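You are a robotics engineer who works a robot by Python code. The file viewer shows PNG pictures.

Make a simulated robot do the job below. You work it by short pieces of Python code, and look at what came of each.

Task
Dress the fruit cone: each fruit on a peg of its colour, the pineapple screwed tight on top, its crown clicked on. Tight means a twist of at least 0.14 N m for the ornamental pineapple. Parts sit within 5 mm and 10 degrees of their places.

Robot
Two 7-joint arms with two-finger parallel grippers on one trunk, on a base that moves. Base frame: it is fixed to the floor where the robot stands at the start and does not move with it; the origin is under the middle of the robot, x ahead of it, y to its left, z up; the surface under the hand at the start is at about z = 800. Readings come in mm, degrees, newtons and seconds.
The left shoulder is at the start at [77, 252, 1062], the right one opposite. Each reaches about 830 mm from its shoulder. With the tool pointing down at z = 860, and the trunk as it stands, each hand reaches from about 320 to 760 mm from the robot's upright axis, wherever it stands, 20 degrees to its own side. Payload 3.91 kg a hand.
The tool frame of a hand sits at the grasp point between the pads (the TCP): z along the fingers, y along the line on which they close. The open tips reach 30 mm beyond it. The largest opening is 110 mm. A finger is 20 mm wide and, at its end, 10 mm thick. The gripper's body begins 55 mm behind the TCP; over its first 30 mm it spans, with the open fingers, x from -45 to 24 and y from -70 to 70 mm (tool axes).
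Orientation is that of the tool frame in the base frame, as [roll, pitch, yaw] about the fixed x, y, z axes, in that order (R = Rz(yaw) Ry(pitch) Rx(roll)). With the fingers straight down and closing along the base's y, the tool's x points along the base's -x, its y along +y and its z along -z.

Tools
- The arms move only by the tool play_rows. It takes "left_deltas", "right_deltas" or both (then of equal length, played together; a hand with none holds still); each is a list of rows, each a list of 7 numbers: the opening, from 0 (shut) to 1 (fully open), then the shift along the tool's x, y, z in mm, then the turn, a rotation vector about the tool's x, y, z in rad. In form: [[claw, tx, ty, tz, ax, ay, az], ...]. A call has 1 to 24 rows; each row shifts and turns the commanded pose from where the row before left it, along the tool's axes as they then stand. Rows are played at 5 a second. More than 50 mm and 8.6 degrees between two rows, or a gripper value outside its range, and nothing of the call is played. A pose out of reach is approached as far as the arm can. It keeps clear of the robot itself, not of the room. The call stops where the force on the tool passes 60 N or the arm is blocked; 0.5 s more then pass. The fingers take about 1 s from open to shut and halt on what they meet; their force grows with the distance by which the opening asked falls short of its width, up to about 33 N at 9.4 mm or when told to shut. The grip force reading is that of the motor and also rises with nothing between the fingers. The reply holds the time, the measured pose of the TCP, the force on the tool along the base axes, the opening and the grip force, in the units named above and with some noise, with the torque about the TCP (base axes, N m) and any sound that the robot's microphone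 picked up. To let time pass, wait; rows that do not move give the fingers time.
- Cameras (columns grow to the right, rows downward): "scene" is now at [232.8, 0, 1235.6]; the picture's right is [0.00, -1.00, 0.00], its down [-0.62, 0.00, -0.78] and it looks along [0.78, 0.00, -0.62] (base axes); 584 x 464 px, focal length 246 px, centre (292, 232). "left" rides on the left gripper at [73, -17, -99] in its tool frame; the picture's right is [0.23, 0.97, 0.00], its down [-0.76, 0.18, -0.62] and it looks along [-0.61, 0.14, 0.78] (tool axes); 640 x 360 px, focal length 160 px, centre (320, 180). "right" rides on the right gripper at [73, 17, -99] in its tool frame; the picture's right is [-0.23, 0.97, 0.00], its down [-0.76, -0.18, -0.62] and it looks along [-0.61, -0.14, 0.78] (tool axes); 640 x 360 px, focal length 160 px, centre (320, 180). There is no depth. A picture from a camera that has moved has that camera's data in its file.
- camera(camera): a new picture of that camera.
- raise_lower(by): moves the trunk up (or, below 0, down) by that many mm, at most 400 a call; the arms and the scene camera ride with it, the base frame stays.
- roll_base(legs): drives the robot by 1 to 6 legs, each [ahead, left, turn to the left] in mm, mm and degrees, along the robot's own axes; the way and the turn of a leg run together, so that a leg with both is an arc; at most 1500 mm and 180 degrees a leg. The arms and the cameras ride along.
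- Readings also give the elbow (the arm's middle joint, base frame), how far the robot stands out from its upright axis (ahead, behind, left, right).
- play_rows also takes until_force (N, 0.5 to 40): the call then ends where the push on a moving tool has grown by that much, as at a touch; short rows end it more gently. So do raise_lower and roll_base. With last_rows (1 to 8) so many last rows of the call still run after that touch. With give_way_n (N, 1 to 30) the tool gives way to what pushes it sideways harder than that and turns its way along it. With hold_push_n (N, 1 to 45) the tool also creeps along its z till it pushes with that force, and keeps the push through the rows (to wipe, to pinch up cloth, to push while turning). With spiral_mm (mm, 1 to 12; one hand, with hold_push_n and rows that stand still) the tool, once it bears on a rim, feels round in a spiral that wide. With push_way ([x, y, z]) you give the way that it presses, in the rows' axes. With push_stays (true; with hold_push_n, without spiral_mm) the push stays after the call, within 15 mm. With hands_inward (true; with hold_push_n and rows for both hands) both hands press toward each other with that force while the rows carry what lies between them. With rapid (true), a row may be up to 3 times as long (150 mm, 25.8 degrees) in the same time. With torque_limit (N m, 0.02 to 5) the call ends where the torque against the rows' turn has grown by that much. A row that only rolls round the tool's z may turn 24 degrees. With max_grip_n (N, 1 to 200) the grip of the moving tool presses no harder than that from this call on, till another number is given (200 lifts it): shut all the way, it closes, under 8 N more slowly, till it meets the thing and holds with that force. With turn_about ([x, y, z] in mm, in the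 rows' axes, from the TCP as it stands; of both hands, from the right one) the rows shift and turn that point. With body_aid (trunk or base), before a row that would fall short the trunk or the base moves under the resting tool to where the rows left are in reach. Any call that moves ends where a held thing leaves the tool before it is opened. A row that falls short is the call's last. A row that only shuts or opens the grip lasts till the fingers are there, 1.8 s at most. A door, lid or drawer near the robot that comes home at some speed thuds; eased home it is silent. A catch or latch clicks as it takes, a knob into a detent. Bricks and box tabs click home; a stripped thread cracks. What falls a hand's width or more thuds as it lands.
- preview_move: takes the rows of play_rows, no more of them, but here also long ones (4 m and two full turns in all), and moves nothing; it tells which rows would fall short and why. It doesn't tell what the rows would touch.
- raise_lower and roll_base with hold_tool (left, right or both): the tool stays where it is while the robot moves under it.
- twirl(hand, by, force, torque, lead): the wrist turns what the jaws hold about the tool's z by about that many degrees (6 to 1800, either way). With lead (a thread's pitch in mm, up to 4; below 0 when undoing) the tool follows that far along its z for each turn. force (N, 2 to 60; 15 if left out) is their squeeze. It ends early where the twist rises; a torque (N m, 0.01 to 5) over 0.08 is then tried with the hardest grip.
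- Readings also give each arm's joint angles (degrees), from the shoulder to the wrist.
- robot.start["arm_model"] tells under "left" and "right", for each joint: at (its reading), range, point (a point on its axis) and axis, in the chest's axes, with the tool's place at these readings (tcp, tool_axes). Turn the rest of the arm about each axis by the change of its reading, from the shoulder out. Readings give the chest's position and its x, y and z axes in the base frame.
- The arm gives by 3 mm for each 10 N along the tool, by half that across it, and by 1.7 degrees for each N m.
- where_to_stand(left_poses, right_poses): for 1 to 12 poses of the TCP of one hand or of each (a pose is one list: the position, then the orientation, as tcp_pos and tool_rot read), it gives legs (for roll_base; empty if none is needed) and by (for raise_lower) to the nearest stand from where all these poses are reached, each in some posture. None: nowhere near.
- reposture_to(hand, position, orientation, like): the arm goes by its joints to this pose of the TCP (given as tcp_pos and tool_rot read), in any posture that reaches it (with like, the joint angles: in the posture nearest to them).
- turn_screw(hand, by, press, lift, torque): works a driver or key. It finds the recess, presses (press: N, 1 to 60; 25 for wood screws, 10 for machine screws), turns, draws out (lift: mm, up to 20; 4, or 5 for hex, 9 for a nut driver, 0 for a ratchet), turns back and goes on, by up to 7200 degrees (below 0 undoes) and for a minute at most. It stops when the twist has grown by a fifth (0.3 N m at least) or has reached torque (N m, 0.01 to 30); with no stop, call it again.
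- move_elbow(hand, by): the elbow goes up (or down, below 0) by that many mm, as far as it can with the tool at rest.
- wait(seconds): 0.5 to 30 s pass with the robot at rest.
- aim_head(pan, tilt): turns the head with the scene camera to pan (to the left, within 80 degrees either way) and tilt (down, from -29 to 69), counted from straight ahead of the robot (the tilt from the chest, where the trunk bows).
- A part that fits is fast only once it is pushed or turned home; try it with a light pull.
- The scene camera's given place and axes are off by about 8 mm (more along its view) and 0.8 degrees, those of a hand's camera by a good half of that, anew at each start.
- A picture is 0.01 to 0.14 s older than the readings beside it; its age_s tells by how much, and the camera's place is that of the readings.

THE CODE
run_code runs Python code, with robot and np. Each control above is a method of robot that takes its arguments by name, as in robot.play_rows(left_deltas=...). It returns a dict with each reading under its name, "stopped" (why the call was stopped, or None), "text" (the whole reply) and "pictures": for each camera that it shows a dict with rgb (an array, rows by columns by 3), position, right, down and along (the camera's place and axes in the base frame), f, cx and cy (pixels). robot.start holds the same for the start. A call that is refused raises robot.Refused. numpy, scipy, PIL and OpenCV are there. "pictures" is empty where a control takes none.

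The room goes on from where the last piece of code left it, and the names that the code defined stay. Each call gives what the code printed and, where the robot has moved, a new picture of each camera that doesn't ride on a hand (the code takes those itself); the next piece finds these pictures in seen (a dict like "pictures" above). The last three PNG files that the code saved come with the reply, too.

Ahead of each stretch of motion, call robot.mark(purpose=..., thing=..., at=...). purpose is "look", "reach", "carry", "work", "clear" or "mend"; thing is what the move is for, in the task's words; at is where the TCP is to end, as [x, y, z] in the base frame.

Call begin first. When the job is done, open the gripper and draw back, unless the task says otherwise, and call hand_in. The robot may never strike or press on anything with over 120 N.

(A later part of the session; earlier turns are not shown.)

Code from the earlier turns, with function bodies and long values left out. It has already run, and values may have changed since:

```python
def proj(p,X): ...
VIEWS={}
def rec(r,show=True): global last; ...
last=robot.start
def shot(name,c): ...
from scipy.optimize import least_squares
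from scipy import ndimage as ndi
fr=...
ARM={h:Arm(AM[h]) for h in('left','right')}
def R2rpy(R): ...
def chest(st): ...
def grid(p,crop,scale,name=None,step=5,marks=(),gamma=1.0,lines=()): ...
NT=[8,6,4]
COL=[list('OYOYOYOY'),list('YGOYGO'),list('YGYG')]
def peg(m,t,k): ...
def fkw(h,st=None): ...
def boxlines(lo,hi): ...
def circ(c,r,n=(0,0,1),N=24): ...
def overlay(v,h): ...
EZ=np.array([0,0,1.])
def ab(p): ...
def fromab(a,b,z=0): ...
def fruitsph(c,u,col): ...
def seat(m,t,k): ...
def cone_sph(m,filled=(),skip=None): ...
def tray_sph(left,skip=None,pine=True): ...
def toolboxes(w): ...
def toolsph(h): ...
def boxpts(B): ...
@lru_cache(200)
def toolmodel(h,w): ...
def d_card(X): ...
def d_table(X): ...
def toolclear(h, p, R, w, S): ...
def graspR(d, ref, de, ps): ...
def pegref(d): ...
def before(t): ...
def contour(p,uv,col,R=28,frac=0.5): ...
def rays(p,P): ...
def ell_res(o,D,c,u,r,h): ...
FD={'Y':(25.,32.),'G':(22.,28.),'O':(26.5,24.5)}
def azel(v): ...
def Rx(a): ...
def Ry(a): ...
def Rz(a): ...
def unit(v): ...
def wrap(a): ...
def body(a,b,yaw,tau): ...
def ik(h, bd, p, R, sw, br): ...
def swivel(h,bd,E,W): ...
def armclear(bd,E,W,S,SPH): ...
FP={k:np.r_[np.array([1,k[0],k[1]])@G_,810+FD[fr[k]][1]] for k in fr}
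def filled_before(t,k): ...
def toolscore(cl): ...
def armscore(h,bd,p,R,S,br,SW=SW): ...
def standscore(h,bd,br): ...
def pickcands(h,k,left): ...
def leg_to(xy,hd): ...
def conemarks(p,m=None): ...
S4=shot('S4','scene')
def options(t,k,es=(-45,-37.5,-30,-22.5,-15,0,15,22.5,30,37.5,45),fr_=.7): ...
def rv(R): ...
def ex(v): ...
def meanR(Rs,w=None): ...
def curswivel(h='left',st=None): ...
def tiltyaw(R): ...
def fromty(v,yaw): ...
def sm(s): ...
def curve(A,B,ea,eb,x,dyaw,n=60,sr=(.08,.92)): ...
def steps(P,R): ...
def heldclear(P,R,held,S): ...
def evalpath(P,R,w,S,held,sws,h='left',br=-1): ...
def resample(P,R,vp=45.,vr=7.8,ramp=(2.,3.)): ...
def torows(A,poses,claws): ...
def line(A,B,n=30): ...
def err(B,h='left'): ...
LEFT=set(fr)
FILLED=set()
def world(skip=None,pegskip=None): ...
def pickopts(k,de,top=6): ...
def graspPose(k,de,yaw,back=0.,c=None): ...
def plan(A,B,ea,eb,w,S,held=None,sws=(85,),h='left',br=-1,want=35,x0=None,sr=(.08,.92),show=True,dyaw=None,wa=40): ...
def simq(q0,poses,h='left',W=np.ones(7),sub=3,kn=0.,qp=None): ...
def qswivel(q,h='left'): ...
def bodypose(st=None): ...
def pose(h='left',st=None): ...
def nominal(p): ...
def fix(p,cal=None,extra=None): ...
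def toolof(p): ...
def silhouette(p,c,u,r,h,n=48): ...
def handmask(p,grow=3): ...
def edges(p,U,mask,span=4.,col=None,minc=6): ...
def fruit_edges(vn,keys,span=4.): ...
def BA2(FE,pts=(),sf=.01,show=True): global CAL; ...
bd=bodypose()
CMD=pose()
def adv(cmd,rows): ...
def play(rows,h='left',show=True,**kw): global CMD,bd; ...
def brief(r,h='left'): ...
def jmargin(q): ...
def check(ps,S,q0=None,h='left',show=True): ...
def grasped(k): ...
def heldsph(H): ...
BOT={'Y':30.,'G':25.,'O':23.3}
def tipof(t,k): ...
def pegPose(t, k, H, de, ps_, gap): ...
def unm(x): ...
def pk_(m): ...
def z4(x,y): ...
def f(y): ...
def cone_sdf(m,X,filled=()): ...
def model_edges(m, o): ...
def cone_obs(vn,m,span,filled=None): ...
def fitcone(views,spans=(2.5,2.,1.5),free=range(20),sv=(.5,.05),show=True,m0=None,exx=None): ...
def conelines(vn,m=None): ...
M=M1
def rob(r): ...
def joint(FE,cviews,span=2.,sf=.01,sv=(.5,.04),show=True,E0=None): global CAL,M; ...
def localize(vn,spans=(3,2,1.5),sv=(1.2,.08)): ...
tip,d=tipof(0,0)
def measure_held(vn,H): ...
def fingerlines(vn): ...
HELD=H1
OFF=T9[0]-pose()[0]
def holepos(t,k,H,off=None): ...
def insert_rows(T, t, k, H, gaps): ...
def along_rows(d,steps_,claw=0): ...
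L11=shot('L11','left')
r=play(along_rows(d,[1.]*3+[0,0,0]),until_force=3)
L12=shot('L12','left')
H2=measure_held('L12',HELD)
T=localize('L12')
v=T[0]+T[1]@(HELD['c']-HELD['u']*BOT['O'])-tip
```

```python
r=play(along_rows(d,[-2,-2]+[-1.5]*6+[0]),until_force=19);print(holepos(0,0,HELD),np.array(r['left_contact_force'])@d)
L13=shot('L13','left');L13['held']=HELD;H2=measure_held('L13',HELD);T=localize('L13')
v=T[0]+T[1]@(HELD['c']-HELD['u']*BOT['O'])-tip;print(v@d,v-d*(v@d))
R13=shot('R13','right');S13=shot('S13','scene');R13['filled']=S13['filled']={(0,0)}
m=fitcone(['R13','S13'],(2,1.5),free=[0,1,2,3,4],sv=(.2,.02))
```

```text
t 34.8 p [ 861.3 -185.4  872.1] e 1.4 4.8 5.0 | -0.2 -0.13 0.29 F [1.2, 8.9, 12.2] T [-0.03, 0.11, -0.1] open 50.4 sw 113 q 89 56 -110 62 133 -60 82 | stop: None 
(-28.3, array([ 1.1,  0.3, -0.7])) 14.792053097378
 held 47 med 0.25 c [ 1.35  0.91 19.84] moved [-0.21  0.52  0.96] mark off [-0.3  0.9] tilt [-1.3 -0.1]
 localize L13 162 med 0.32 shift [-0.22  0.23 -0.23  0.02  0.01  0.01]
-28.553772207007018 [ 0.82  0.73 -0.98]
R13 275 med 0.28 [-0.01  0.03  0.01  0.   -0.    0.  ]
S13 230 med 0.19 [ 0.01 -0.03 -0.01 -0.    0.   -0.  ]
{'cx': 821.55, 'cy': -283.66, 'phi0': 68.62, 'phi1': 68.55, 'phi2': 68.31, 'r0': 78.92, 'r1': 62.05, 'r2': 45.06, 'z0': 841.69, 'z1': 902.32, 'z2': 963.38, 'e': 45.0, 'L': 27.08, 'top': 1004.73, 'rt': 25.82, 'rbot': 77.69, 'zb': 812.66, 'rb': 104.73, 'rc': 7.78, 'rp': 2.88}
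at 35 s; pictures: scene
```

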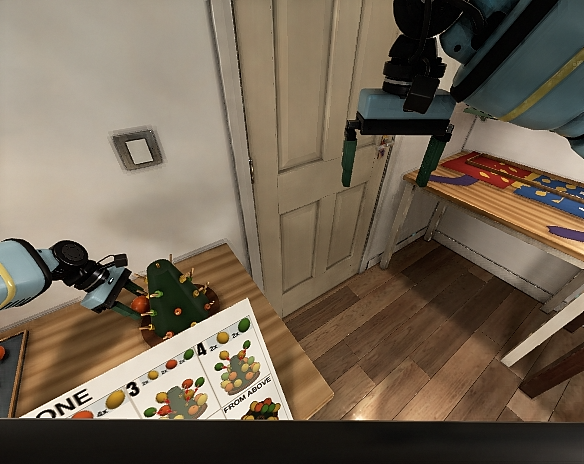

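```python
r=play(along_rows(d,[-1.5,-1.5,0,0]));print(holepos(0,0,HELD),np.array(r['left_mean force'])@d if 'left_mean force' in r else '')
r=play(along_rows(d,[5,5,1.5,1.5,0,0,0]));print(holepos(0,0,HELD),np.array(r['left_mean force'])@d)
```

```text
t 35.7 p [ 861.6 -185.5  872.4] e 2.5 6.6 7.5 | -0.16 -0.18 0.32 F [3.0, 12.1, 16.4] T [0.0, 0.13, -0.12] open 50.4 sw 113 q 89 56 -110 62 133 -60 82 | stop: None {'left_mean force': [2.33, 11.76, 16.53]}
(-28.1, array([ 1.4,  0. , -0.5])) 20.028242804105854
t 37.6 p [ 861.9 -182.8  874.9] e -0.6 0.7 0.8 | -0.52 0.02 0.15 F [-0.8, 1.1, -0.8] T [0.04, 0.01, 0.0] open 50.4 sw 113 q 89 57 -109 62 133 -61 81 | stop: None {'left_mean force': [-0.43, 0.61, -0.52]}
(-24.5, array([ 0.5,  0.2, -0.4])) -0.07804094516120648
at 38 s; pictures: scene
```

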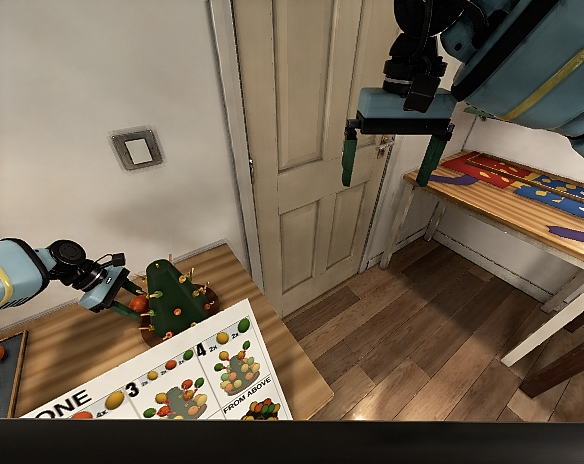

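```python
BOT={'Y':30.5,'G':26.5,'O':22.8};GZ=17.;ZT=806.
def seat(m,t,k):
    b,d=peg(m,t,k); return b+d*BOT[COL[t][k]],d
def cone_sph(m,filled=(),skip=None):
    S=[];sl=0.27
    for z in np.arange(815,985,8):
        r=(m['rt']+(m['top']-z)*sl)*0.966
        if z+r<m['top']+2: S.append([*m['c'],z,r])
    for dz in(21,5):
        for a in np.arange(0,360,24): S.append([m['c'][0]+(m['rt']-5.5+dz*sl)*np.cos(np.radians(a)),m['c'][1]+(m['rt']-5.5+dz*sl)*np.sin(np.radians(a)),m['top']-dz,6.])
    S.append([*m['c'],m['top']+9,5])
    for t in range(3):
        for k in range(NT[t]):
            if (t,k)==skip: continue
            b,d=peg(m,t,k)
            if (t,k) in filled: S+=fruitsph(*seat(m,t,k),COL[t][k])
            else: S+=[np.r_[b-d*3,9],np.r_[b+d*10,3.5],np.r_[b+d*17,3.5],np.r_[b+d*24.5,3.8]]
    return np.array(S)
def d_table(X):
    q=np.abs(ab(X.reshape(-1,3))-[666,-108,766])-[303,541,42];return (np.linalg.norm(np.maximum(q,0),axis=-1)+np.minimum(q.max(-1),0)).reshape(X.shape[:-1])
PINE=np.r_[np.array([1,4,3])@np.linalg.lstsq(np.array([[1,*k] for k in fr]),np.array([FP[k][:2] for k in fr]),rcond=None)[0],848];print(PINE)
def placeopts(t,k,filled=None,des=np.arange(-45,46,7.5),sws=np.array([95.,110,120]),n=12):
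    filled=FILLED if filled is None else filled
    DD,PP=[a.ravel() for a in np.meshgrid(des,np.arange(0,360,5.),indexing='ij')]
    c,d=seat(M,t,k);R=graspR(d,pegref(d),DD,PP);S=cone_sph(M,filled,(t,k));w=2*FD[COL[t][k]][0]
    cl=np.min([toolclear('left',c+d*s-R[:,:,2]*GZ,R,w+ww,S) for s,ww in((0,7),(20,7),(40,7))],0);ts=toolscore(cl);ok=ts>10
    DD,PP,R,cl,ts=DD[ok],PP[ok],R[ok],cl[ok],ts[ok];sc,q=armscore('left',bd,c-R[:,:,2]*GZ,R,S[S[:,2]+S[:,3]>940],-1,sws);tot=np.minimum(ts,sc.mean(1))
    print('peg',t,k,COL[t][k],round(M['phi'][t]+k*360/NT[t])%360);out=[]
    for e in des:
        for side in(0,1):
            v=np.where((DD==e)&((np.abs(wrap(PP))<90)==side),tot,-99);i=v.argmax()
            if v[i]>min(tot.max()*.6,35): out.append((v[i],f'  de {e} ps {PP[i]} tool '+' '.join(map(str,cl[i].round().astype(int)))+' arm '+' '.join(map(str,sc[i].round().astype(int)))+' q '+' '.join(map(str,q[i,1].round().astype(int)))+f' yaw {tiltyaw(R[i])[1]%360:.0f}'))
    best=sorted(o[0] for o in out)[-n:][0]
    for v,s in out:
        if v>=best: print(s)
FILLED={(0,0)}
for k in(2,4,6): placeopts(0,k)
for k in(1,3,5,7): placeopts(0,k,{(0,0),(0,2),(0,4),(0,6)},n=8)
```

```text
[750.22 400.02 848.  ]
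peg 0 2 O 158
  de -37.5 ps 200.0 tool 13 79 209 27 arm 48 68 55 q 97 65 -119 112 74 -45 -110 yaw 354
  de -30.0 ps 190.0 tool 15 47 231 30 arm 37 54 59 q 98 63 -121 117 56 -50 -101 yaw 346
  de -22.5 ps 205.0 tool 11 29 242 23 arm 16 36 41 q 93 68 -120 120 41 -43 -80 yaw 360
  de 22.5 ps 25.0 tool 11 29 275 23 arm 16 36 41 q 93 68 -120 120 41 -43 100 yaw 180
  de 30.0 ps 5.0 tool 14 41 260 32 arm 37 53 57 q 98 62 -122 117 55 -53 76 yaw 162
peg 0 4 O 248
  de -37.5 ps 200.0 tool 11 70 238 27 arm 51 59 66 q 98 33 -118 93 69 -65 -2 yaw 84
  de -30.0 ps 195.0 tool 14 72 238 28 arm 53 63 69 q 97 28 -117 87 73 -72 -8 yaw 80
  de -22.5 ps 190.0 tool 15 77 238 29 arm 47 63 66 q 96 23 -117 81 75 -80 -14 yaw 77
  de -15.0 ps 185.0 tool 16 84 239 31 arm 39 54 55 q 94 18 -116 75 75 -87 -20 yaw 73
  de -7.5 ps 165.0 tool 13 99 242 26 arm 28 44 44 q 92 13 -117 67 75 -94 -42 yaw 54
  de 7.5 ps 345.0 tool 13 99 233 26 arm 28 44 44 q 92 13 -117 67 75 -94 138 yaw 234
  de 15.0 ps 355.0 tool 16 93 228 31 arm 38 57 59 q 94 17 -116 72 78 -88 149 yaw 244
  de 22.5 ps 0.0 tool 17 91 225 34 arm 47 56 54 q 96 22 -116 77 79 -81 153 yaw 248
  de 30.0 ps 350.0 tool 13 115 213 30 arm 44 55 61 q 96 24 -115 74 87 -78 138 yaw 240
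peg 0 6 O 338
  de -45.0 ps 220.0 tool 5 224 90 19 arm 10 10 10 q 87 9 -111 25 82 -84 53 yaw 187
  de -37.5 ps 195.0 tool 12 229 59 29 arm 12 15 15 q 89 16 -110 28 98 -79 27 yaw 170
peg 0 1 Y 113
  de -15.0 ps 155.0 tool 9 112 206 29 arm 32 40 11 q 82 79 -106 110 65 -28 159 yaw 271
  de -7.5 ps 160.0 tool 9 121 204 30 arm 33 31 19 q 69 80 -94 107 82 -21 143 yaw 275
  de 7.5 ps 45.0 tool 10 134 188 22 arm 44 38 28 q 68 79 -91 101 114 -25 -3 yaw 156
  de 15.0 ps 315.0 tool 10 95 214 23 arm 23 39 30 q 76 80 -101 113 48 -26 -27 yaw 73
  de 22.5 ps 315.0 tool 10 82 214 23 arm 19 43 46 q 84 77 -110 115 38 -35 -14 yaw 75
  de 30.0 ps 315.0 tool 10 70 213 24 arm 17 42 54 q 90 74 -115 117 33 -46 -7 yaw 77
  de 37.5 ps 210.0 tool 10 109 214 7 arm 28 31 29 q 7 70 -43 100 -113 -29 11 yaw 333
  de 37.5 ps 315.0 tool 11 59 213 25 arm 19 41 50 q 92 69 -118 118 32 -56 -1 yaw 79
peg 0 3 Y 203
  de -45.0 ps 210.0 tool 9 33 268 29 arm 41 51 55 q 98 54 -121 114 56 -44 -35 yaw 45
  de -37.5 ps 135.0 tool 7 31 244 25 arm 43 48 48 q 96 26 -118 89 81 -90 -100 yaw 349
  de -30.0 ps 165.0 tool 7 17 258 34 arm 36 41 44 q 99 36 -120 104 69 -75 -68 yaw 11
  de 30.0 ps 345.0 tool 8 17 299 34 arm 36 41 44 q 99 36 -120 104 69 -75 112 yaw 191
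  de 37.5 ps 5.0 tool 9 26 280 39 arm 51 57 61 q 100 44 -120 108 69 -62 124 yaw 207
  de 45.0 ps 15.0 tool 8 32 269 35 arm 55 66 65 q 100 49 -120 109 72 -51 125 yaw 214
peg 0 5 Y 293
  de -45.0 ps 245.0 tool 7 120 176 19 arm 22 47 50 q 90 13 -116 62 57 -88 68 yaw 162
  de -37.5 ps 225.0 tool 7 144 161 25 arm 39 50 56 q 93 17 -115 61 71 -81 46 yaw 148
  de -30.0 ps 180.0 tool 9 213 129 40 arm 35 40 40 q 92 14 -112 39 98 -82 -16 yaw 113
  de -22.5 ps 215.0 tool 9 165 138 26 arm 23 23 23 q 89 6 -113 33 85 -89 19 yaw 143
  de 22.5 ps 35.0 tool 9 199 123 26 arm 23 23 23 q 89 6 -113 33 85 -89 -161 yaw 323
  de 30.0 ps 30.0 tool 9 181 136 28 arm 40 44 45 q 92 15 -113 51 83 -82 -157 yaw 318
  de 37.5 ps 355.0 tool 9 215 131 39 arm 25 33 37 q 93 21 -112 48 102 -75 161 yaw 290
  de 45.0 ps 345.0 tool 8 232 118 35 arm 18 25 29 q 93 24 -111 48 111 -71 147 yaw 283
peg 0 7 Y 23
  de -45.0 ps 115.0 tool 7 276 22 19 arm 27 40 5 q 81 50 -101 49 151 -55 -31 yaw 155
  de -37.5 ps 135.0 tool 7 261 27 25 arm 43 64 60 q 87 47 -105 51 133 -57 -1 yaw 169
at 38 s; pictures: none, as the robot has not moved
```

```python
def resample(P,R,vp=46.,vr=8.2,v0=11.,v1=7.,acc=.7):
    dp,dr=steps(P,R);m=np.maximum(dp/vp,dr/vr)*vp+1e-9;L=np.r_[0,np.cumsum(m)];mid=(L[1:]+L[:-1])/2
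    v=np.minimum(vp,np.minimum(v0+acc*mid,v1+acc*(L[-1]-mid)));T=np.r_[0,np.cumsum(m/v)];N=int(np.ceil(T[-1]))
    u=np.interp(np.arange(1,N+1)*T[-1]/N,T,np.arange(len(P)));i=np.minimum(u.astype(int),len(P)-2);f=u-i
    return [(P[a]+(P[a+1]-P[a])*b,R[a]@ex(rv(R[a].T@R[a+1])*b)) for a,b in zip(i,f)]
def route(A,B,sa,sb,w,S,held=None,ea=None,eb=None,**kw):
    # straight piece sa out of A, curve, straight piece sb into B
    A1=(A[0]+sa,A[1]);B1=(B[0]+sb,B[1]);ea=unit(sa)*35 if ea is None else ea;eb=unit(sb)*35 if eb is None else eb
    P,R=plan(A1,B1,ea,eb,w,S,held,sr=(.02,.98),**kw);a=line(A,A1,12);b=line(B1,B,12)
    return np.r_[a[0][:-1],P,b[0][1:]],np.r_[a[1][:-1],R,b[1][1:]]
def pickyaws(k,de,near,n=4):
    Y=np.arange(0,360,7.5);R=graspR(EZ,np.array([1.,0,0]),np.full(len(Y),float(de)),Y);S=tray_sph(LEFT,k);w=2*FD[fr[k]][0];c=FP[k]
    cl=np.min([toolclear('left',c-R[:,:,2]*(GZ+s),R,w+16,S) for s in(0,25)],0);sc,q=armscore('left',bd,c-R[:,:,2]*GZ,R,np.zeros((0,4)),-1,np.array([90.,110,125]))
    ok=(cl[:,0]>9)&(cl[:,1]>25)&(cl[:,2]>30)&(sc.max(1)>28)
    for i in sorted(np.nonzero(ok)[0],key=lambda i:sum(wrap(Y[i]-y)**2 for y in near))[:n]: print('  ',k,'yaw',Y[i],'tool',*cl[i].round().astype(int),'arm',*sc[i].round().astype(int),'q',*q[i,1].round().astype(int))
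def chunks(rows):
    n=-(-len(rows)//24);return [rows[len(rows)*i//n:len(rows)*(i+1)//n] for i in range(n)]
def plan_reach(k,de,yaw,A=None,sa=None,w0=None,pre=(),**kw):
    global JOB
    A=A or CMD;G=graspPose(k,de,yaw);w1=2*FD[fr[k]][0]+17;w0=w0 or 2*FD[HELD['col']][0]+7
    sa=-A[1][:,2]*38 if sa is None else sa
    P,R=route(A,G,sa,-G[1][:,2]*40,w1,world(k),sws=kw.pop('sws',(105,120)),**kw);ps=resample(P,R)
    dist=np.array([np.linalg.norm(p-A[0]) for p,_ in ps]);cl=(w0+(w1-w0)*np.clip((dist-70)/80,0,1))/110
    tc=toolclear('left',P[:30:3],R[:30:3],w0,world(k)).min(1);print(' leave',*tc.round().astype(int),'rows',len(ps))
    Q,_=check(ps,world());rows=list(pre)+[[w0/110,0,0,0,0,0,0]]+torows(A,ps,cl);JOB=dict(k=k,de=de,yaw=yaw,G=G,rows=rows,Q=Q,ps=ps,npre=len(pre)+1)
    print(' ',robot.preview_move(left_deltas=rows[:24])['text'])
def plan_carry(t,k,de,ps_,H=None,A=None,q0=None,gap=10,**kw):
    A=A or CMD;H=H or HELD;B=pegPose(t,k,H,de,ps_,gap);tip,d=tipof(t,k);S=np.r_[tray_sph(LEFT,H['k']),cone_sph(M,FILLED)]
    P,R=route(A,B,EZ*28,kw.pop('sb',d*8),2*FD[H['col']][0],S,heldsph(H),sws=kw.pop('sws',(105,120)),**kw);ps=resample(P,R)
    Q,_=check(ps,S,q0);E=pegPose(t,k,H,de,ps_,-27);Q2=simq(Q[-1],resample(*line(B,E)));c,C=bd;_,_,Pj,_=ARM['left'].fk(Q2[-1]);Pj=Pj@C.T+c
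    print('  rows',len(ps),'seated arm',int(armclear(bd,Pj[3],Pj[5],Pj[1],S[S[:,2]>940])[0]),'q',*Q2[-1].round().astype(int));return ps
def ideal(k,de):
    R=graspR(EZ,np.array([1.,0,0]),de,0)[0];return dict(col=fr[k],c=np.array([0,0,GZ]),u=R.T@EZ,k=k)
for k in[(2,2),(3,2)]: pickyaws(k,30,[248,162])
```

```text
(2, 2) yaw 202.5 tool 14 289 191 5 arm 44 44 44 q -17 73 3 41 96 -92 -8
   (2, 2) yaw 210.0 tool 14 290 195 5 arm 32 32 32 q -13 73 0 37 99 -93 -5
   (2, 2) yaw 195.0 tool 15 288 189 5 arm 49 59 59 q -21 74 7 46 93 -91 -11
   (2, 2) yaw 187.5 tool 15 287 188 5 arm 50 75 75 q -25 74 11 50 89 -90 -14
   (3, 2) yaw 157.5 tool 14 320 122 5 arm 34 34 34 q 27 74 -41 37 80 -85 -40
   (3, 2) yaw 150.0 tool 11 313 131 5 arm 58 58 58 q 16 76 -31 45 77 -83 -41
   (3, 2) yaw 315.0 tool 13 342 220 5 arm 50 50 43 q -40 67 28 43 134 -64 79
   (3, 2) yaw 322.5 tool 16 334 222 5 arm 74 74 44 q -47 64 34 50 132 -57 88
at 38 s; pictures: none, as the robot has not moved
```

```python
FILLED={(0,0)}
pre=along_rows(d,[-2.5,-2.5,-1.5]);A=adv(CMD,pre)
plan_reach((2,2),30,187.5,A=A,pre=pre)
ps=plan_carry(0,2,30,5,ideal((2,2),30),JOB['G'],JOB['Q'][-1])
```

```text
len 544 turn 61 cost 601 | tool 13 23 30 51 81 79 56 37 43 41 42 36 34 33 28 | arm 69 75 79 83 90 97 104 112 118 123 125 124 120 116 113 | self 113 reach 36 jm 16 q6 66 ztop 928
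 leave 2 2 2 6 11 14 17 19 20 22 rows 16
 sim arm 75 90 99 112 126 134 127 117 end 115 self 113 jm [75 52 15 47 31 24 90] err 0.0 sw 112 111 113 116 133 153 q 77 87 -131 50 129 -72 -20
  every row is in reach
len 571 turn 50 cost 617 | tool 25 33 34 39 41 50 34 42 63 55 48 37 27 25 13 | arm 122 133 146 157 164 163 141 117 93 72 57 52 48 42 39 | self 117 reach 47 jm 15 q6 59 ztop 944
 sim arm 124 160 170 129 88 57 46 35 end 37 self 123 jm [79 37 18 15 40 30 97] err 0.0 sw 146 115 108 106 102 101 q 88 69 -106 125 54 -61 74
  rows 16 seated arm 46 q 86 64 -107 117 54 -58 72
at 38 s; pictures: scene
```

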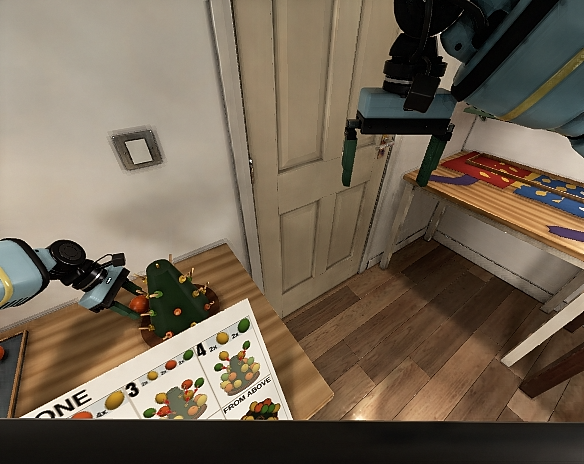

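```python
NV=[20]
def snap(c='left',held=None):
    NV[0]+=1;n=c[0].upper()+str(NV[0]);p=shot(n,c);p['filled']=set(FILLED)
    if held: p['held']=held
    return n
def do_reach(thing,prev):
    rows=JOB['rows'];n=JOB['npre']
    if n>1: play(rows[:n-1])
    robot.mark(purpose='clear',thing=prev,at=CMD[0].round().tolist());play(rows[n-1:n],show=False)
    robot.mark(purpose='reach',thing=thing,at=JOB['G'][0].round().tolist())
    for c in chunks(rows[n:]):
        r=play(c)
        if r['stopped']: return False
    look_grasp();return True
def look_grasp():
    global HELD
    k=JOB['k'];vn=snap();p=VIEWS[vn];t,R=toolof(p);H=dict(col=fr[k],c=R.T@(FP[k]-t),u=R.T@EZ,k=k);print(' foreseen',H['c'].round(2))
    HELD=measure_held(vn,H);JOB['view']=vn
    grid(p,(200,60,460,250),3,'l.png',20,lines=[(silhouette(fix(p),t+R@HELD['c'],R@HELD['u'],*FD[fr[k]]),'cyan')],marks=[proj(fix(p),t+R@(HELD['c']+HELD['u']*FD[fr[k]][1]))],gamma=.75)
def measure_held(vn,H,sv=.5):
    p=VIEWS[vn];q=fix(p);t,R=toolof(p);c=H['c'].copy();u=H['u'].copy();r,h=FD[H['col']];vd=unit(H['c']-R.T@(q['position']-t))
    for span in(4,2):
        U=silhouette(q,t+R@c,R@u,r,h,72);E=edges(p,U,handmask(p,1),span,H['col'],5);o,D=rays(q,E)
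        f=lambda x:np.r_[rob((ell_res(o,D,t+R@x[:3],R@u,r,h)+x[3])/.3)*.6,(x[:3]-H['c'])/1.5,(x[:3]-H['c'])@vd/sv,x[3]/.3]
        x=least_squares(f,np.r_[c,0]).x;c=x[:3]
    res=ell_res(o,D,t+R@c,R@u,r,h)+x[3];msg=''
    if H['col']=='O':
        uv=proj(q,t+R@(c+u*h));x0,y0=int(uv[0])-8,int(uv[1])-8;s=p['rgb'][y0:y0+17,x0:x0+17,0].astype(float);yy,xx=np.mgrid[:17,:17]
        inside=ell_res(*rays(q,np.c_[xx.ravel()+x0+.5,yy.ravel()+y0+.5]),t+R@c,R@u,r,h).reshape(17,17)<-1.2
        dark=np.clip(ndi.grey_closing(s,size=7)-s,0,None)*inside
        if dark.max()>20:
            w=np.clip(dark-dark.max()*.4,0,None);m=np.array([(w*xx).sum(),(w*yy).sum()])/w.sum()+.5+[x0,y0]
            a=unit(np.cross(u,[0,1,0]));g=lambda y:unit(u+a*y[0]+np.array([0,1,0])*y[1])
            y=least_squares(lambda y:np.r_[(proj(q,t+R@(c+g(y)*h))-m)/.4,y/.03],[0,0]).x;msg=f'mark off {(m-uv).round(1)} tilt {np.degrees(y).round(1)}'
            if np.linalg.norm(y)>.035: u=g(y);msg+=' (used)'
    print(' held',len(E),'med',np.median(np.abs(res)).round(2),'c',c.round(2),'moved',(c-H['c']).round(2),msg);return dict(H,c=c,u=u)
do_reach('orange','orange')
sn=snap('scene');grid(VIEWS[sn],(100,240,240,360),6,'s.png',10,gamma=.75,lines=[(silhouette(fix(VIEWS[sn]),*seat(M,0,0),*FD['O']),'cyan')]);
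```

```text
t 38.4 p [ 861.1 -185.1  872.4] e 0.3 2.7 2.9 | -0.57 0.01 0.22 F [-0.1, 2.9, 7.1] T [-0.04, 0.09, -0.08] open 50.4 sw 113 q 88 56 -109 62 133 -60 81 | stop: None 
t 43.2 p [602.2 284.2 840. ] e -2.9 -0.8 -4.0 | -0.35 0.01 0.27 F [0.9, 0.2, -0.6] T [-0.01, -0.01, -0.03] open 69.4 sw 153 q 69 87 -122 50 130 -72 -21 | stop: None 
 foreseen [-0.53  0.81 12.04]
 held 70 med 0.08 c [-1.04  0.43 11.81] moved [-0.51 -0.38 -0.23] mark off [-0.3  0.1] tilt [-0.2 -0.4]
at 43 s; pictures: scene, l.png, s.png
```

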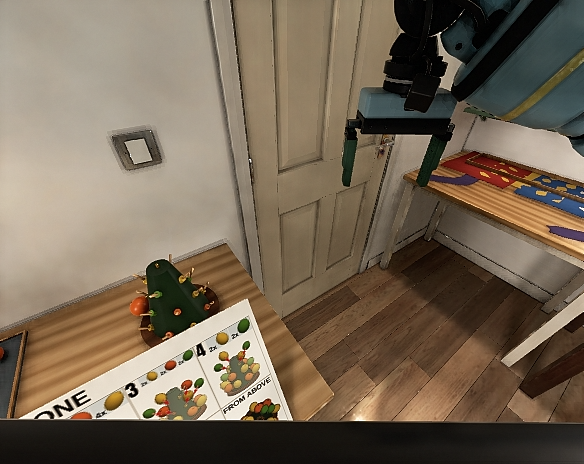

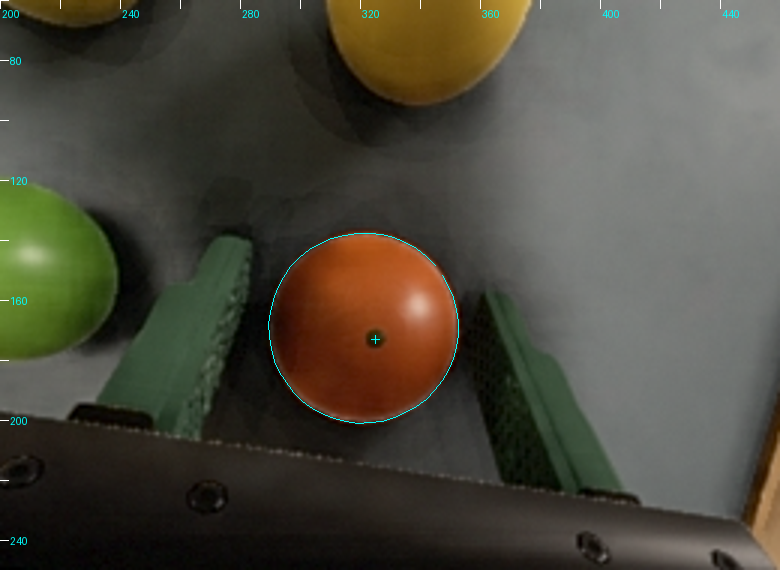

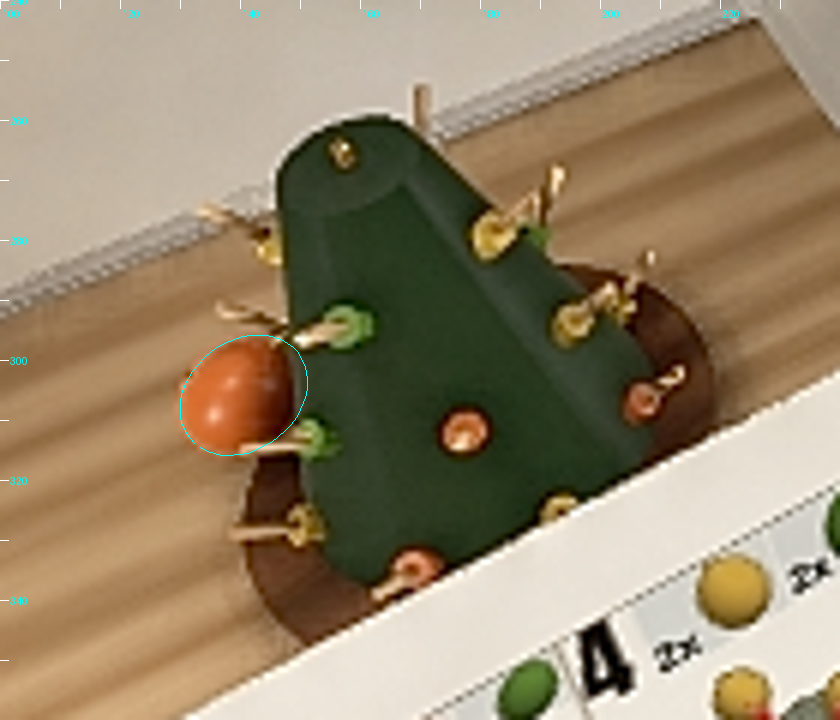

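```python
KP=np.diag([2.**2]*3+[np.radians(.3)**2]*3)
def skew(v): return np.array([[0,-v[2],v[1]],[v[2],0,-v[0]],[-v[1],v[0],0]])
def kupdate(sp=1.2,sr=.3):
    global CMD,KP
    p,R=pose();z=np.r_[p-CMD[0],rv(R@CMD[1].T)];K=KP@np.linalg.inv(KP+np.diag([sp**2]*3+[np.radians(sr)**2]*3));x=K@z;KP=(np.eye(6)-K)@KP
    CMD=(CMD[0]+x[:3],ex(x[3:])@CMD[1])
def play(rows,h='left',show=True,free=True,**kw):
    global CMD,bd,KP
    r=rec(robot.play_rows(**{h+'_deltas':rows},**kw),False);bd=bodypose()
    if h=='left':
        new=adv(CMD,rows);Fm=np.eye(6);Fm[:3,3:]=-skew(new[0]-CMD[0]);KP=Fm@KP@Fm.T+np.diag([.1]*3+[1e-8]*3)
        if r['stopped'] or {'hold_push_n','give_way_n'}&set(kw):
            p,R=pose();soft='as much as was asked' in str(r['stopped']) or not r['stopped']
            CMD=(p,new[1] if soft and np.linalg.norm(rv(new[1]@R.T))<.02 else R);KP[:3]=0;KP[:,:3]=0;KP[:3,:3]=np.eye(3)*1.2**2
            if not soft: KP=np.diag([1.]*3+[np.radians(.15)**2]*3)
        else: CMD=new
        if show: brief(r,h)
        if free and not r['stopped'] and np.linalg.norm(r['left_contact_force'])<3 and not kw: kupdate()
    return r
def brief(r,h='left'):
    p,R=pose(h);extra={k:v for k,v in r.items() if k not in robot.start and k not in('stops so far','right_mean force') and 'joints allow' not in k and 'stopped in' not in k};e=err(CMD)
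    print('t',r['time'],'p',p.round(1),'e',*e[0],'|',*e[1],'F',r[h+'_contact_force'],'open',r[h+'_opening'],'sw',int(curswivel(h)),'q',*np.round(r[h+'_joint angles']).astype(int),'|',(r['stopped'] or '')[:75],extra or '')
# the last long move tells how my tracked command is turned against the true one
Fm=np.eye(6);Fm[:3,3:]=-skew(CMD[0]-np.array([861,-185,872]));KP=Fm@np.diag([1.2**2]*3+[np.radians(.3)**2]*3)@Fm.T;kupdate();print(err(CMD))
def do_grasp():
    global HELD
    k=JOB['k'];t,R=toolof(VIEWS[JOB['view']]);FP[k]=t+R@HELD['c'];s=HELD['c']-[0,0,GZ];s=s*(np.abs(s)>[1.5,.6,2]);w=last['left_opening']/110
    rows=([[(2*FD[fr[k]][0]+17)/110,*map(float,s),0,0,0]] if s.any() else [])+[[0,0,0,0,0,0,0]]
    r=play(rows);vn=snap();t,R=toolof(VIEWS[vn]);c=R.T@(FP[k]-t);print(' foreseen',c.round(2));c[1]=.4
    HELD=measure_held(vn,dict(col=fr[k],c=c,u=R.T@EZ,k=k));LEFT.discard(k);JOB['gview']=vn
    return abs(r['left_opening']-(2*FD[fr[k]][0]-2))<2.5
def do_carry(t,k,de,ps_,thing,ps=None,**kw):
    global HELD,TH_,OFF
    ps=ps or plan_carry(t,k,de,ps_,**kw);robot.mark(purpose='carry',thing=thing,at=pegPose(t,k,HELD,de,ps_,-27)[0].round().tolist())
    for c in chunks(torows(CMD,ps,0)):
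        r=play(c)
        if r['stopped']: return False
    JOB['peg']=(t,k);look_hover();return True
def look_hover():
    global HELD,TH_,OFF
    t,k=JOB['peg'];vn=snap('left',HELD);JOB['hview']=vn;HELD=measure_held(vn,HELD,.3);TH_=localize(vn);OFF=TH_[0]-pose()[0]
    tip,d=tipof(t,k);v=TH_[0]+TH_[1]@(HELD['c']-HELD['u']*BOT[HELD['col']])-tip;print(' gap',(v@d).round(1),'side',(v-d*(v@d)).round(1),'angle',np.degrees(np.arccos((TH_[1]@HELD['u'])@d)).round(1))
    q=fix(VIEWS[vn]);c=TH_[0]+TH_[1]@HELD['c'];u=TH_[1]@HELD['u']
    grid(VIEWS[vn],(160,0,500,240),3.3,'r.png',20,lines=conelines(vn)+[(silhouette(q,c,u,*FD[HELD['col']]),'cyan')],marks=[proj(q,c+u*FD[HELD['col']][1])],gamma=.75)
if do_grasp(): do_carry(0,2,30,5,'orange')
```

```text
(array([-0.5,  0.2, -0.6]), array([-0.03,  0.08,  0.04]))
t 44.2 p [604.6 284.6 844.5] e -0.6 0.2 -0.6 | -0.04 0.06 -0.01 F [0.6, -0.8, -0.7] open 50.2 sw 151 q 69 88 -122 50 128 -73 -20 |  
 foreseen [-1.62  0.26 16.78]
 held 48 med 0.06 c [-1.45  0.31 16.89] moved [ 0.17 -0.09  0.1 ] mark off [-0.1  0.1] tilt [-0.2 -0.1]
len 569 turn 51 cost 615 | tool 25 33 34 38 39 49 34 42 62 59 49 37 27 24 13 | arm 122 132 144 153 159 162 144 121 96 74 57 51 47 41 38 | self 118 reach 48 jm 14 q6 59 ztop 941
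 sim arm 124 159 169 134 92 58 43 32 end 34 self 124 jm [87 39 27 14 40 32 99] err 0.0 sw 146 119 112 107 100 98 q 81 70 -98 125 54 -63 72
  rows 16 seated arm 41 q 79 65 -98 117 54 -60 70
t 47.8 p [ 703.4 -237.7  899.9] e 0.1 -1.1 -0.0 | -0.15 0.05 0.02 F [-0.2, 0.7, -0.2] open 50.2 sw 98 q 80 69 -97 125 54 -63 72 |  
 held 47 med 0.08 c [-1.4   0.27 16.93] moved [ 0.05 -0.04  0.04] mark off [-0.1  0.2] tilt [-0.3 -0.1]
 localize L24 47 med 0.19 shift [ 0.03  0.1  -0.68  0.01  0.   -0.  ]
 gap 9.1 side [-0.7 -1.2 -0.2] angle 0.1
at 48 s; pictures: scene, r.png
```

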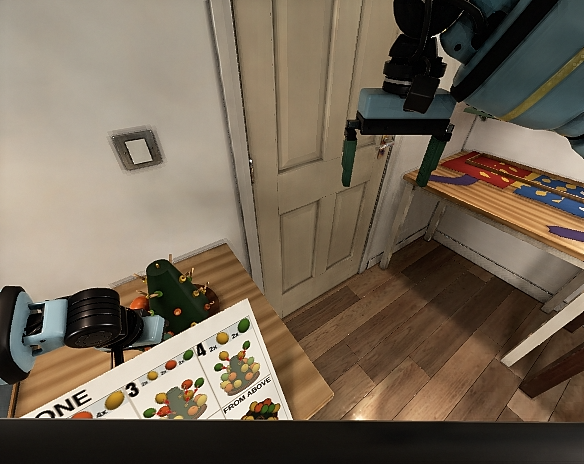

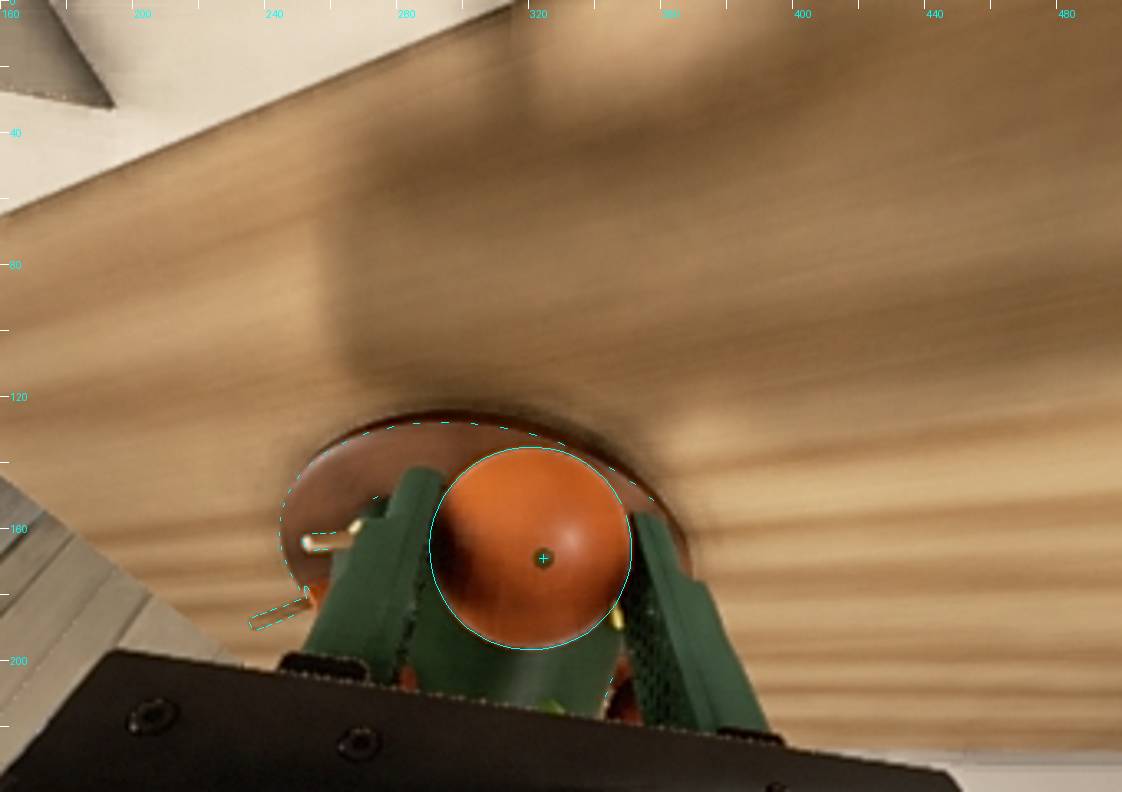

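```python
def do_insert(thing,uf=6,gaps=(5,1,-3,-8,-13,-18,-23,-26.5,-29,-30.5)):
    t,k=JOB['peg'];tip,d=tipof(t,k);rows=insert_rows(TH_,t,k,HELD,gaps)
    robot.mark(purpose='work',thing=thing,at=(TH_[0]-d*37).round().tolist())
    r=play(rows,until_force=uf);g,s=holepos(t,k,HELD);print(' hole at',g,s,'push',(np.array(r['left_contact_force'])@d).round(1));return g
g=do_insert('orange');tip,d=tipof(0,2)
if g<-24:
    back=float((pose()[0]-CMD[0])@d)
    r=play(along_rows(d,[-3,-3,-2,0,0]),free=False);print(holepos(0,2,HELD),np.array(r['left_mean force'])@d);back=float((pose()[0]-CMD[0])@d);print(back)
    r=play(along_rows(d,[back/2,back/2,1.5,1.5,0,0,0]),free=False);print(holepos(0,2,HELD),np.array(r['left_mean force'])@d)
```

```text
t 50.6 p [ 728.5 -246.8  873.9] e 0.0 0.0 0.0 | -0.14 0.07 0.01 F [-0.7, 1.2, 0.1] open 50.2 sw 98 q 78 65 -97 117 54 -60 69 | stopped in row 10 (left hand): the force on the tool changed by as much as  
 hole at -28.2 [-0.1 -0.7  0.1] push 0.8
t 51.7 p [ 730.  -246.6  874. ] e -3.7 2.3 5.8 | -0.08 0.13 -0.04 F [-11.2, 4.1, 15.2] open 50.2 sw 98 q 78 65 -97 116 54 -60 68 |  {'left_mean force': [-12.13, 4.72, 15.38]}
(-29.0, array([ 0.8, -0.2,  0.8])) 20.078806276673582
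7.122716595030934
t 53.2 p [ 727.1 -244.8  875.3] e 0.0 1.5 -0.1 | -0.08 0.05 0.03 F [0.2, -0.8, -0.3] open 50.2 sw 98 q 78 66 -97 118 54 -60 69 |  {'left_mean force': [-0.11, -0.22, -0.23]}
(-25.8, array([ 0.1,  0.8, -0.2])) -0.1473730379117248
at 53 s; pictures: scene
```

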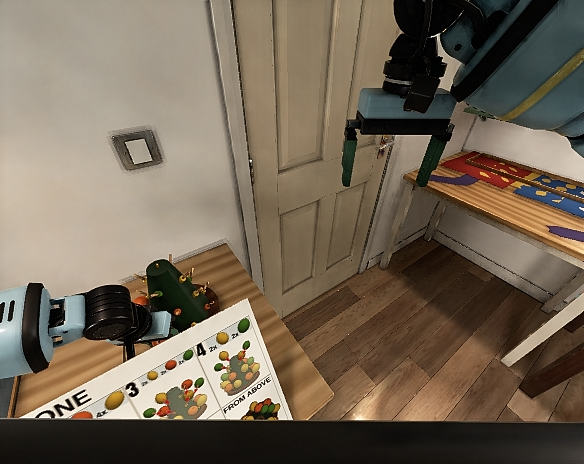

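```python
FILLED.add((0,2));print(R2rpy(chest(last)[1]),bd[0])
print('for 0,4');
for k in[(3,2),(4,2),(5,0),(5,1)]: pickyaws(k,-22.5,[162,77],2)
print('for 0,6')
for k in[(3,2),(4,2),(5,0),(5,1)]: pickyaws(k,-37.5,[77,170],2)
bd0=bd
x,y,hd=last['robot x, y, heading'];a_,b_,_=ab(np.array([235.6,-364.3,0]))
for tau in(.8,.65):
    bd=body(a_,b_,-35,tau);print('tau',tau,bd[0]);placeopts(0,6,{(0,0),(0,2),(0,4)},n=4);placeopts(0,5,{(0,0),(0,2),(0,4),(0,6)},n=3);placeopts(0,3,{(0,0),(0,2),(0,4),(0,6)},n=3);placeopts(0,1,{(0,0),(0,2),(0,4),(0,6)},n=3)
bd=bd0
```

```text
[  0.    11.57 -24.68] [ 234.08 -364.16 1247.61]
for 0,4
   (3, 2) yaw 120.0 tool 14 334 207 5 arm 37 37 37 q -31 71 19 38 125 -69 -110
   (3, 2) yaw 127.5 tool 15 328 208 5 arm 54 54 54 q -39 69 27 44 125 -65 -101
   (4, 2) yaw 210.0 tool 12 287 147 5 arm 74 58 46 q -41 73 25 62 85 -39 20
   (4, 2) yaw 217.5 tool 15 281 141 5 arm 76 60 48 q -40 74 24 63 80 -40 33
   (5, 0) yaw 135.0 tool 14 321 44 5 arm 45 45 45 q 47 74 -62 41 125 -54 -72
   (5, 0) yaw 142.5 tool 18 309 47 5 arm 58 63 63 q 41 76 -57 47 121 -49 -61
   (5, 1) yaw 165.0 tool 18 330 60 5 arm 30 30 30 q 33 75 -47 36 121 -48 -49
   (5, 1) yaw 172.5 tool 17 319 66 5 arm 46 46 46 q 27 76 -42 41 115 -44 -36
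for 0,6
   (3, 2) yaw 142.5 tool 20 333 222 5 arm 52 52 15 q -41 64 29 44 142 -61 -102
   (3, 2) yaw 150.0 tool 25 325 225 5 arm 82 69 15 q -48 61 35 52 141 -53 -93
   (4, 2) yaw 202.5 tool 11 261 155 5 arm 48 31 19 q -48 66 31 70 72 -21 24
   (4, 2) yaw 210.0 tool 12 249 150 5 arm 52 37 25 q -48 67 30 72 56 -25 45
   (5, 0) yaw 172.5 tool 10 238 70 5 arm 48 30 17 q -9 77 -10 70 95 -20 -9
   (5, 0) yaw 187.5 tool 11 214 81 5 arm 51 35 23 q -7 78 -13 76 57 -23 42
   (5, 1) yaw 165.0 tool 15 314 64 5 arm 53 53 14 q 4 74 -19 44 138 -35 -65
   (5, 1) yaw 195.0 tool 14 256 77 5 arm 48 33 21 q -14 76 -4 64 74 -22 25
tau 0.8 [ 247.34 -369.7  1211.2 ]
peg 0 6 O 338
  de -45.0 ps 220.0 tool 5 224 90 19 arm 5 14 21 q 98 18 -112 45 82 -88 62 yaw 187
  de -37.5 ps 220.0 tool 8 233 81 20 arm 11 16 16 q 96 12 -111 29 88 -92 52 yaw 189
  de -30.0 ps 185.0 tool 8 248 37 32 arm 7 11 13 q 97 18 -109 27 107 -87 15 yaw 162
  de 37.5 ps 40.0 tool 4 268 24 20 arm 11 16 16 q 96 12 -111 29 88 -92 -128 yaw 9
peg 0 5 Y 293
  de -30.0 ps 180.0 tool 9 213 129 40 arm 22 33 42 q 102 20 -112 53 99 -83 -10 yaw 113
  de -22.5 ps 210.0 tool 9 170 136 27 arm 23 42 51 q 100 13 -113 49 88 -92 21 yaw 139
  de 22.5 ps 30.0 tool 9 203 124 27 arm 23 39 38 q 100 13 -113 49 88 -92 -159 yaw 319
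peg 0 3 Y 203
  de -45.0 ps 210.0 tool 9 33 268 29 arm 34 53 56 q 111 57 -124 121 58 -47 -34 yaw 45
  de 37.5 ps 5.0 tool 9 26 280 39 arm 36 59 62 q 111 46 -121 114 72 -64 125 yaw 207
  de 45.0 ps 15.0 tool 8 32 269 35 arm 36 64 67 q 111 52 -122 115 74 -54 127 yaw 214
peg 0 1 Y 113
  de 30.0 ps 315.0 tool 10 70 213 24 arm 17 41 52 q 110 77 -127 124 37 -48 -8 yaw 77
  de 37.5 ps 210.0 tool 10 109 214 7 arm 23 39 37 q -4 74 -26 108 -109 -26 8 yaw 333
  de 37.5 ps 315.0 tool 11 59 213 25 arm 19 41 50 q 109 73 -127 125 35 -58 -2 yaw 79
tau 0.65 [ 255.39 -373.4  1185.18]
peg 0 6 O 338
  de -45.0 ps 230.0 tool 4 235 84 16 arm 1 10 17 q 103 16 -112 44 80 -96 69 yaw 195
  de -37.5 ps 150.0 tool 7 283 13 23 arm 7 20 27 q 104 32 -110 43 124 -79 -16 yaw 136
  de -30.0 ps 160.0 tool 6 277 12 26 arm 7 15 20 q 103 25 -110 33 118 -88 -8 yaw 142
  de 37.5 ps 40.0 tool 4 268 24 20 arm 3 11 17 q 104 18 -111 41 89 -94 -122 yaw 9
peg 0 5 Y 293
  de -30.0 ps 205.0 tool 9 168 140 30 arm 11 32 45 q 109 22 -113 67 87 -86 24 yaw 134
  de -22.5 ps 200.0 tool 9 182 132 31 arm 9 26 36 q 107 17 -113 55 92 -93 13 yaw 130
  de 30.0 ps 25.0 tool 9 186 135 30 arm 11 32 45 q 109 22 -113 67 87 -86 -156 yaw 314
peg 0 3 Y 203
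  de -45.0 ps 210.0 tool 9 33 268 29 arm 14 49 56 q 119 59 -127 125 61 -48 -34 yaw 45
  de 37.5 ps 5.0 tool 9 26 280 39 arm 18 52 62 q 118 48 -122 118 74 -66 126 yaw 207
  de 45.0 ps 15.0 tool 8 32 269 35 arm 17 52 67 q 119 53 -124 119 77 -56 127 yaw 214
peg 0 1 Y 113
  de 7.5 ps 135.0 tool 10 144 187 22 arm 46 34 17 q 14 88 -27 110 134 -23 68 yaw 246
  de 30.0 ps 315.0 tool 10 70 213 24 arm 17 40 48 q 129 79 -141 128 41 -49 -9 yaw 77
  de 37.5 ps 315.0 tool 11 59 213 25 arm 19 41 45 q 124 74 -135 129 39 -60 -3 yaw 79
at 53 s; pictures: none, as the robot has not moved
```

```python
def turned(dy,da=0,db=0):
    H=Rz(np.array(np.radians(dy)));o=np.array([235.6,-364.3,0]);return o+H@(bd0[0]-o)+fromab(da,db),H@bd0[1]
O4={(0,0),(0,2),(0,4),(0,6)}
for dy in(-8,-12):
    bd=turned(dy);print('turn',dy,ab(bd[0]+bd[1]@[20,252,0]));placeopts(0,6,{(0,0),(0,2),(0,4)},n=3)
    for k in(1,3,5,7): placeopts(0,k,O4,n=2)
    for k in[(0,0),(0,2),(5,2)]: pickyaws(k,-30,[150],1);pickyaws(k,30,[150],1)
bd=bd0
# real size of the forearm
sn=snap('scene');p=fix(VIEWS[sn]);t,R_,Pj,Aj=fkw('left')
Ls=[(proj(p,circ(Pj[5]+(Pj[3]-Pj[5])*f_,r_,Pj[5]+(Pj[3]-Pj[5])*f_-p['position'])),'magenta') for f_,r_ in[(0,46),(.12,50),(.25,62),(.4,68)]]
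grid(VIEWS[sn],(0,230,240,410),5,'s.png',10,gamma=.7,lines=Ls)
p=fix(S4);t,R_,Pj,Aj=fkw('left',S4['state']);Ls=[(proj(p,circ(Pj[5]+(Pj[3]-Pj[5])*f_,r_,Pj[5]+(Pj[3]-Pj[5])*f_-p['position'])),'magenta') for f_,r_ in[(.4,55),(.6,55),(.8,55),(1,55)]]
grid(S4,(80,0,480,240),3,'l.png',10,gamma=.7,lines=Ls);
```

```text
turn -8 [ 351.39 -228.93 1243.6 ]
peg 0 6 O 338
  de -37.5 ps 195.0 tool 12 229 59 29 arm 14 25 32 q 92 35 -109 51 95 -77 39 yaw 170
  de -30.0 ps 185.0 tool 8 248 37 32 arm 16 23 27 q 89 31 -108 36 105 -83 19 yaw 162
peg 0 1 Y 113
  de 30.0 ps 315.0 tool 10 70 213 24 arm 17 44 57 q 47 86 -75 123 29 -47 -6 yaw 77
  de 37.5 ps 315.0 tool 11 59 213 25 arm 20 44 53 q 77 82 -104 124 28 -57 0 yaw 79
peg 0 3 Y 203
  de -45.0 ps 210.0 tool 9 33 268 29 arm 46 56 58 q 97 66 -122 121 50 -45 -30 yaw 45
  de 37.5 ps 5.0 tool 9 26 280 39 arm 56 63 65 q 101 55 -122 115 65 -63 129 yaw 207
peg 0 5 Y 293
  de -15.0 ps 225.0 tool 10 173 136 23 arm 32 33 33 q 88 15 -111 37 85 -96 32 yaw 154
  de 15.0 ps 45.0 tool 10 221 109 23 arm 32 33 33 q 88 15 -111 37 85 -96 -148 yaw 334
peg 0 7 Y 23
  de -45.0 ps 205.0 tool 8 279 25 31 arm 31 37 41 q 91 42 -108 50 95 -82 83 yaw 221
  de -37.5 ps 135.0 tool 7 261 27 25 arm 53 72 69 q 84 62 -102 63 129 -53 3 yaw 169
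   (0, 0) yaw 150.0 tool 19 74 485 12 arm 42 58 42 q -72 1 48 120 92 -41 -66
   (0, 0) yaw 157.5 tool 10 29 380 12 arm 31 35 36 q -69 42 39 126 60 -90 9
   (0, 2) yaw 150.0 tool 28 254 482 7 arm 73 82 73 q -69 15 56 81 121 -56 -98
   (0, 2) yaw 97.5 tool 9 141 465 7 arm 69 84 85 q -71 17 48 115 30 -64 -71
   (5, 2) yaw 202.5 tool 18 326 72 7 arm 39 39 39 q -26 71 13 39 107 -33 -11
   (5, 2) yaw 75.0 tool 12 326 49 7 arm 31 31 31 q 7 75 -21 36 70 -49 -108
turn -12 [ 362.92 -242.23 1243.6 ]
peg 0 6 O 338
  de -37.5 ps 195.0 tool 12 229 59 29 arm 16 29 37 q 92 43 -109 59 94 -76 43 yaw 170
  de -30.0 ps 190.0 tool 15 244 41 30 arm 18 28 34 q 90 39 -107 46 102 -82 29 yaw 166
peg 0 1 Y 113
  de 30.0 ps 315.0 tool 10 70 213 24 arm 14 43 57 q -42 84 14 125 28 -47 -7 yaw 77
  de 37.5 ps 315.0 tool 11 59 213 25 arm 19 44 53 q 15 87 -44 126 26 -58 -1 yaw 79
peg 0 3 Y 203
  de -45.0 ps 210.0 tool 9 33 268 29 arm 48 57 59 q 96 73 -122 124 47 -46 -29 yaw 45
  de 37.5 ps 5.0 tool 9 26 280 39 arm 58 65 66 q 101 61 -123 119 63 -63 131 yaw 207
peg 0 5 Y 293
  de -15.0 ps 225.0 tool 10 173 136 23 arm 38 51 58 q 89 24 -111 48 85 -96 37 yaw 154
  de 15.0 ps 45.0 tool 10 221 109 23 arm 38 51 58 q 89 24 -111 48 85 -96 -143 yaw 334
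  de 30.0 ps 325.0 tool 10 251 82 27 arm 24 34 38 q 89 30 -108 39 111 -90 128 yaw 265
peg 0 7 Y 23
  de -45.0 ps 205.0 tool 8 279 25 31 arm 33 40 44 q 91 50 -107 58 94 -82 87 yaw 221
  de -37.5 ps 135.0 tool 7 261 27 25 arm 53 74 72 q 80 70 -97 68 128 -52 4 yaw 169
   (0, 0) yaw 150.0 tool 19 74 485 12 arm 29 49 45 q -72 -4 50 118 95 -43 -71
   (0, 0) yaw 157.5 tool 10 29 380 12 arm 29 33 35 q -70 35 41 125 58 -90 6
   (0, 2) yaw 150.0 tool 28 254 482 7 arm 68 76 77 q -69 11 57 77 122 -59 -101
   (0, 2) yaw 97.5 tool 9 141 465 7 arm 60 75 82 q -71 11 49 113 30 -62 -74
   (5, 2) yaw 202.5 tool 18 326 72 7 arm 39 39 39 q -37 68 25 39 109 -33 -14
   (5, 2) yaw 75.0 tool 12 326 49 7 arm 32 36 36 q -15 73 2 38 69 -48 -109
at 53 s; pictures: s.png, l.png
```

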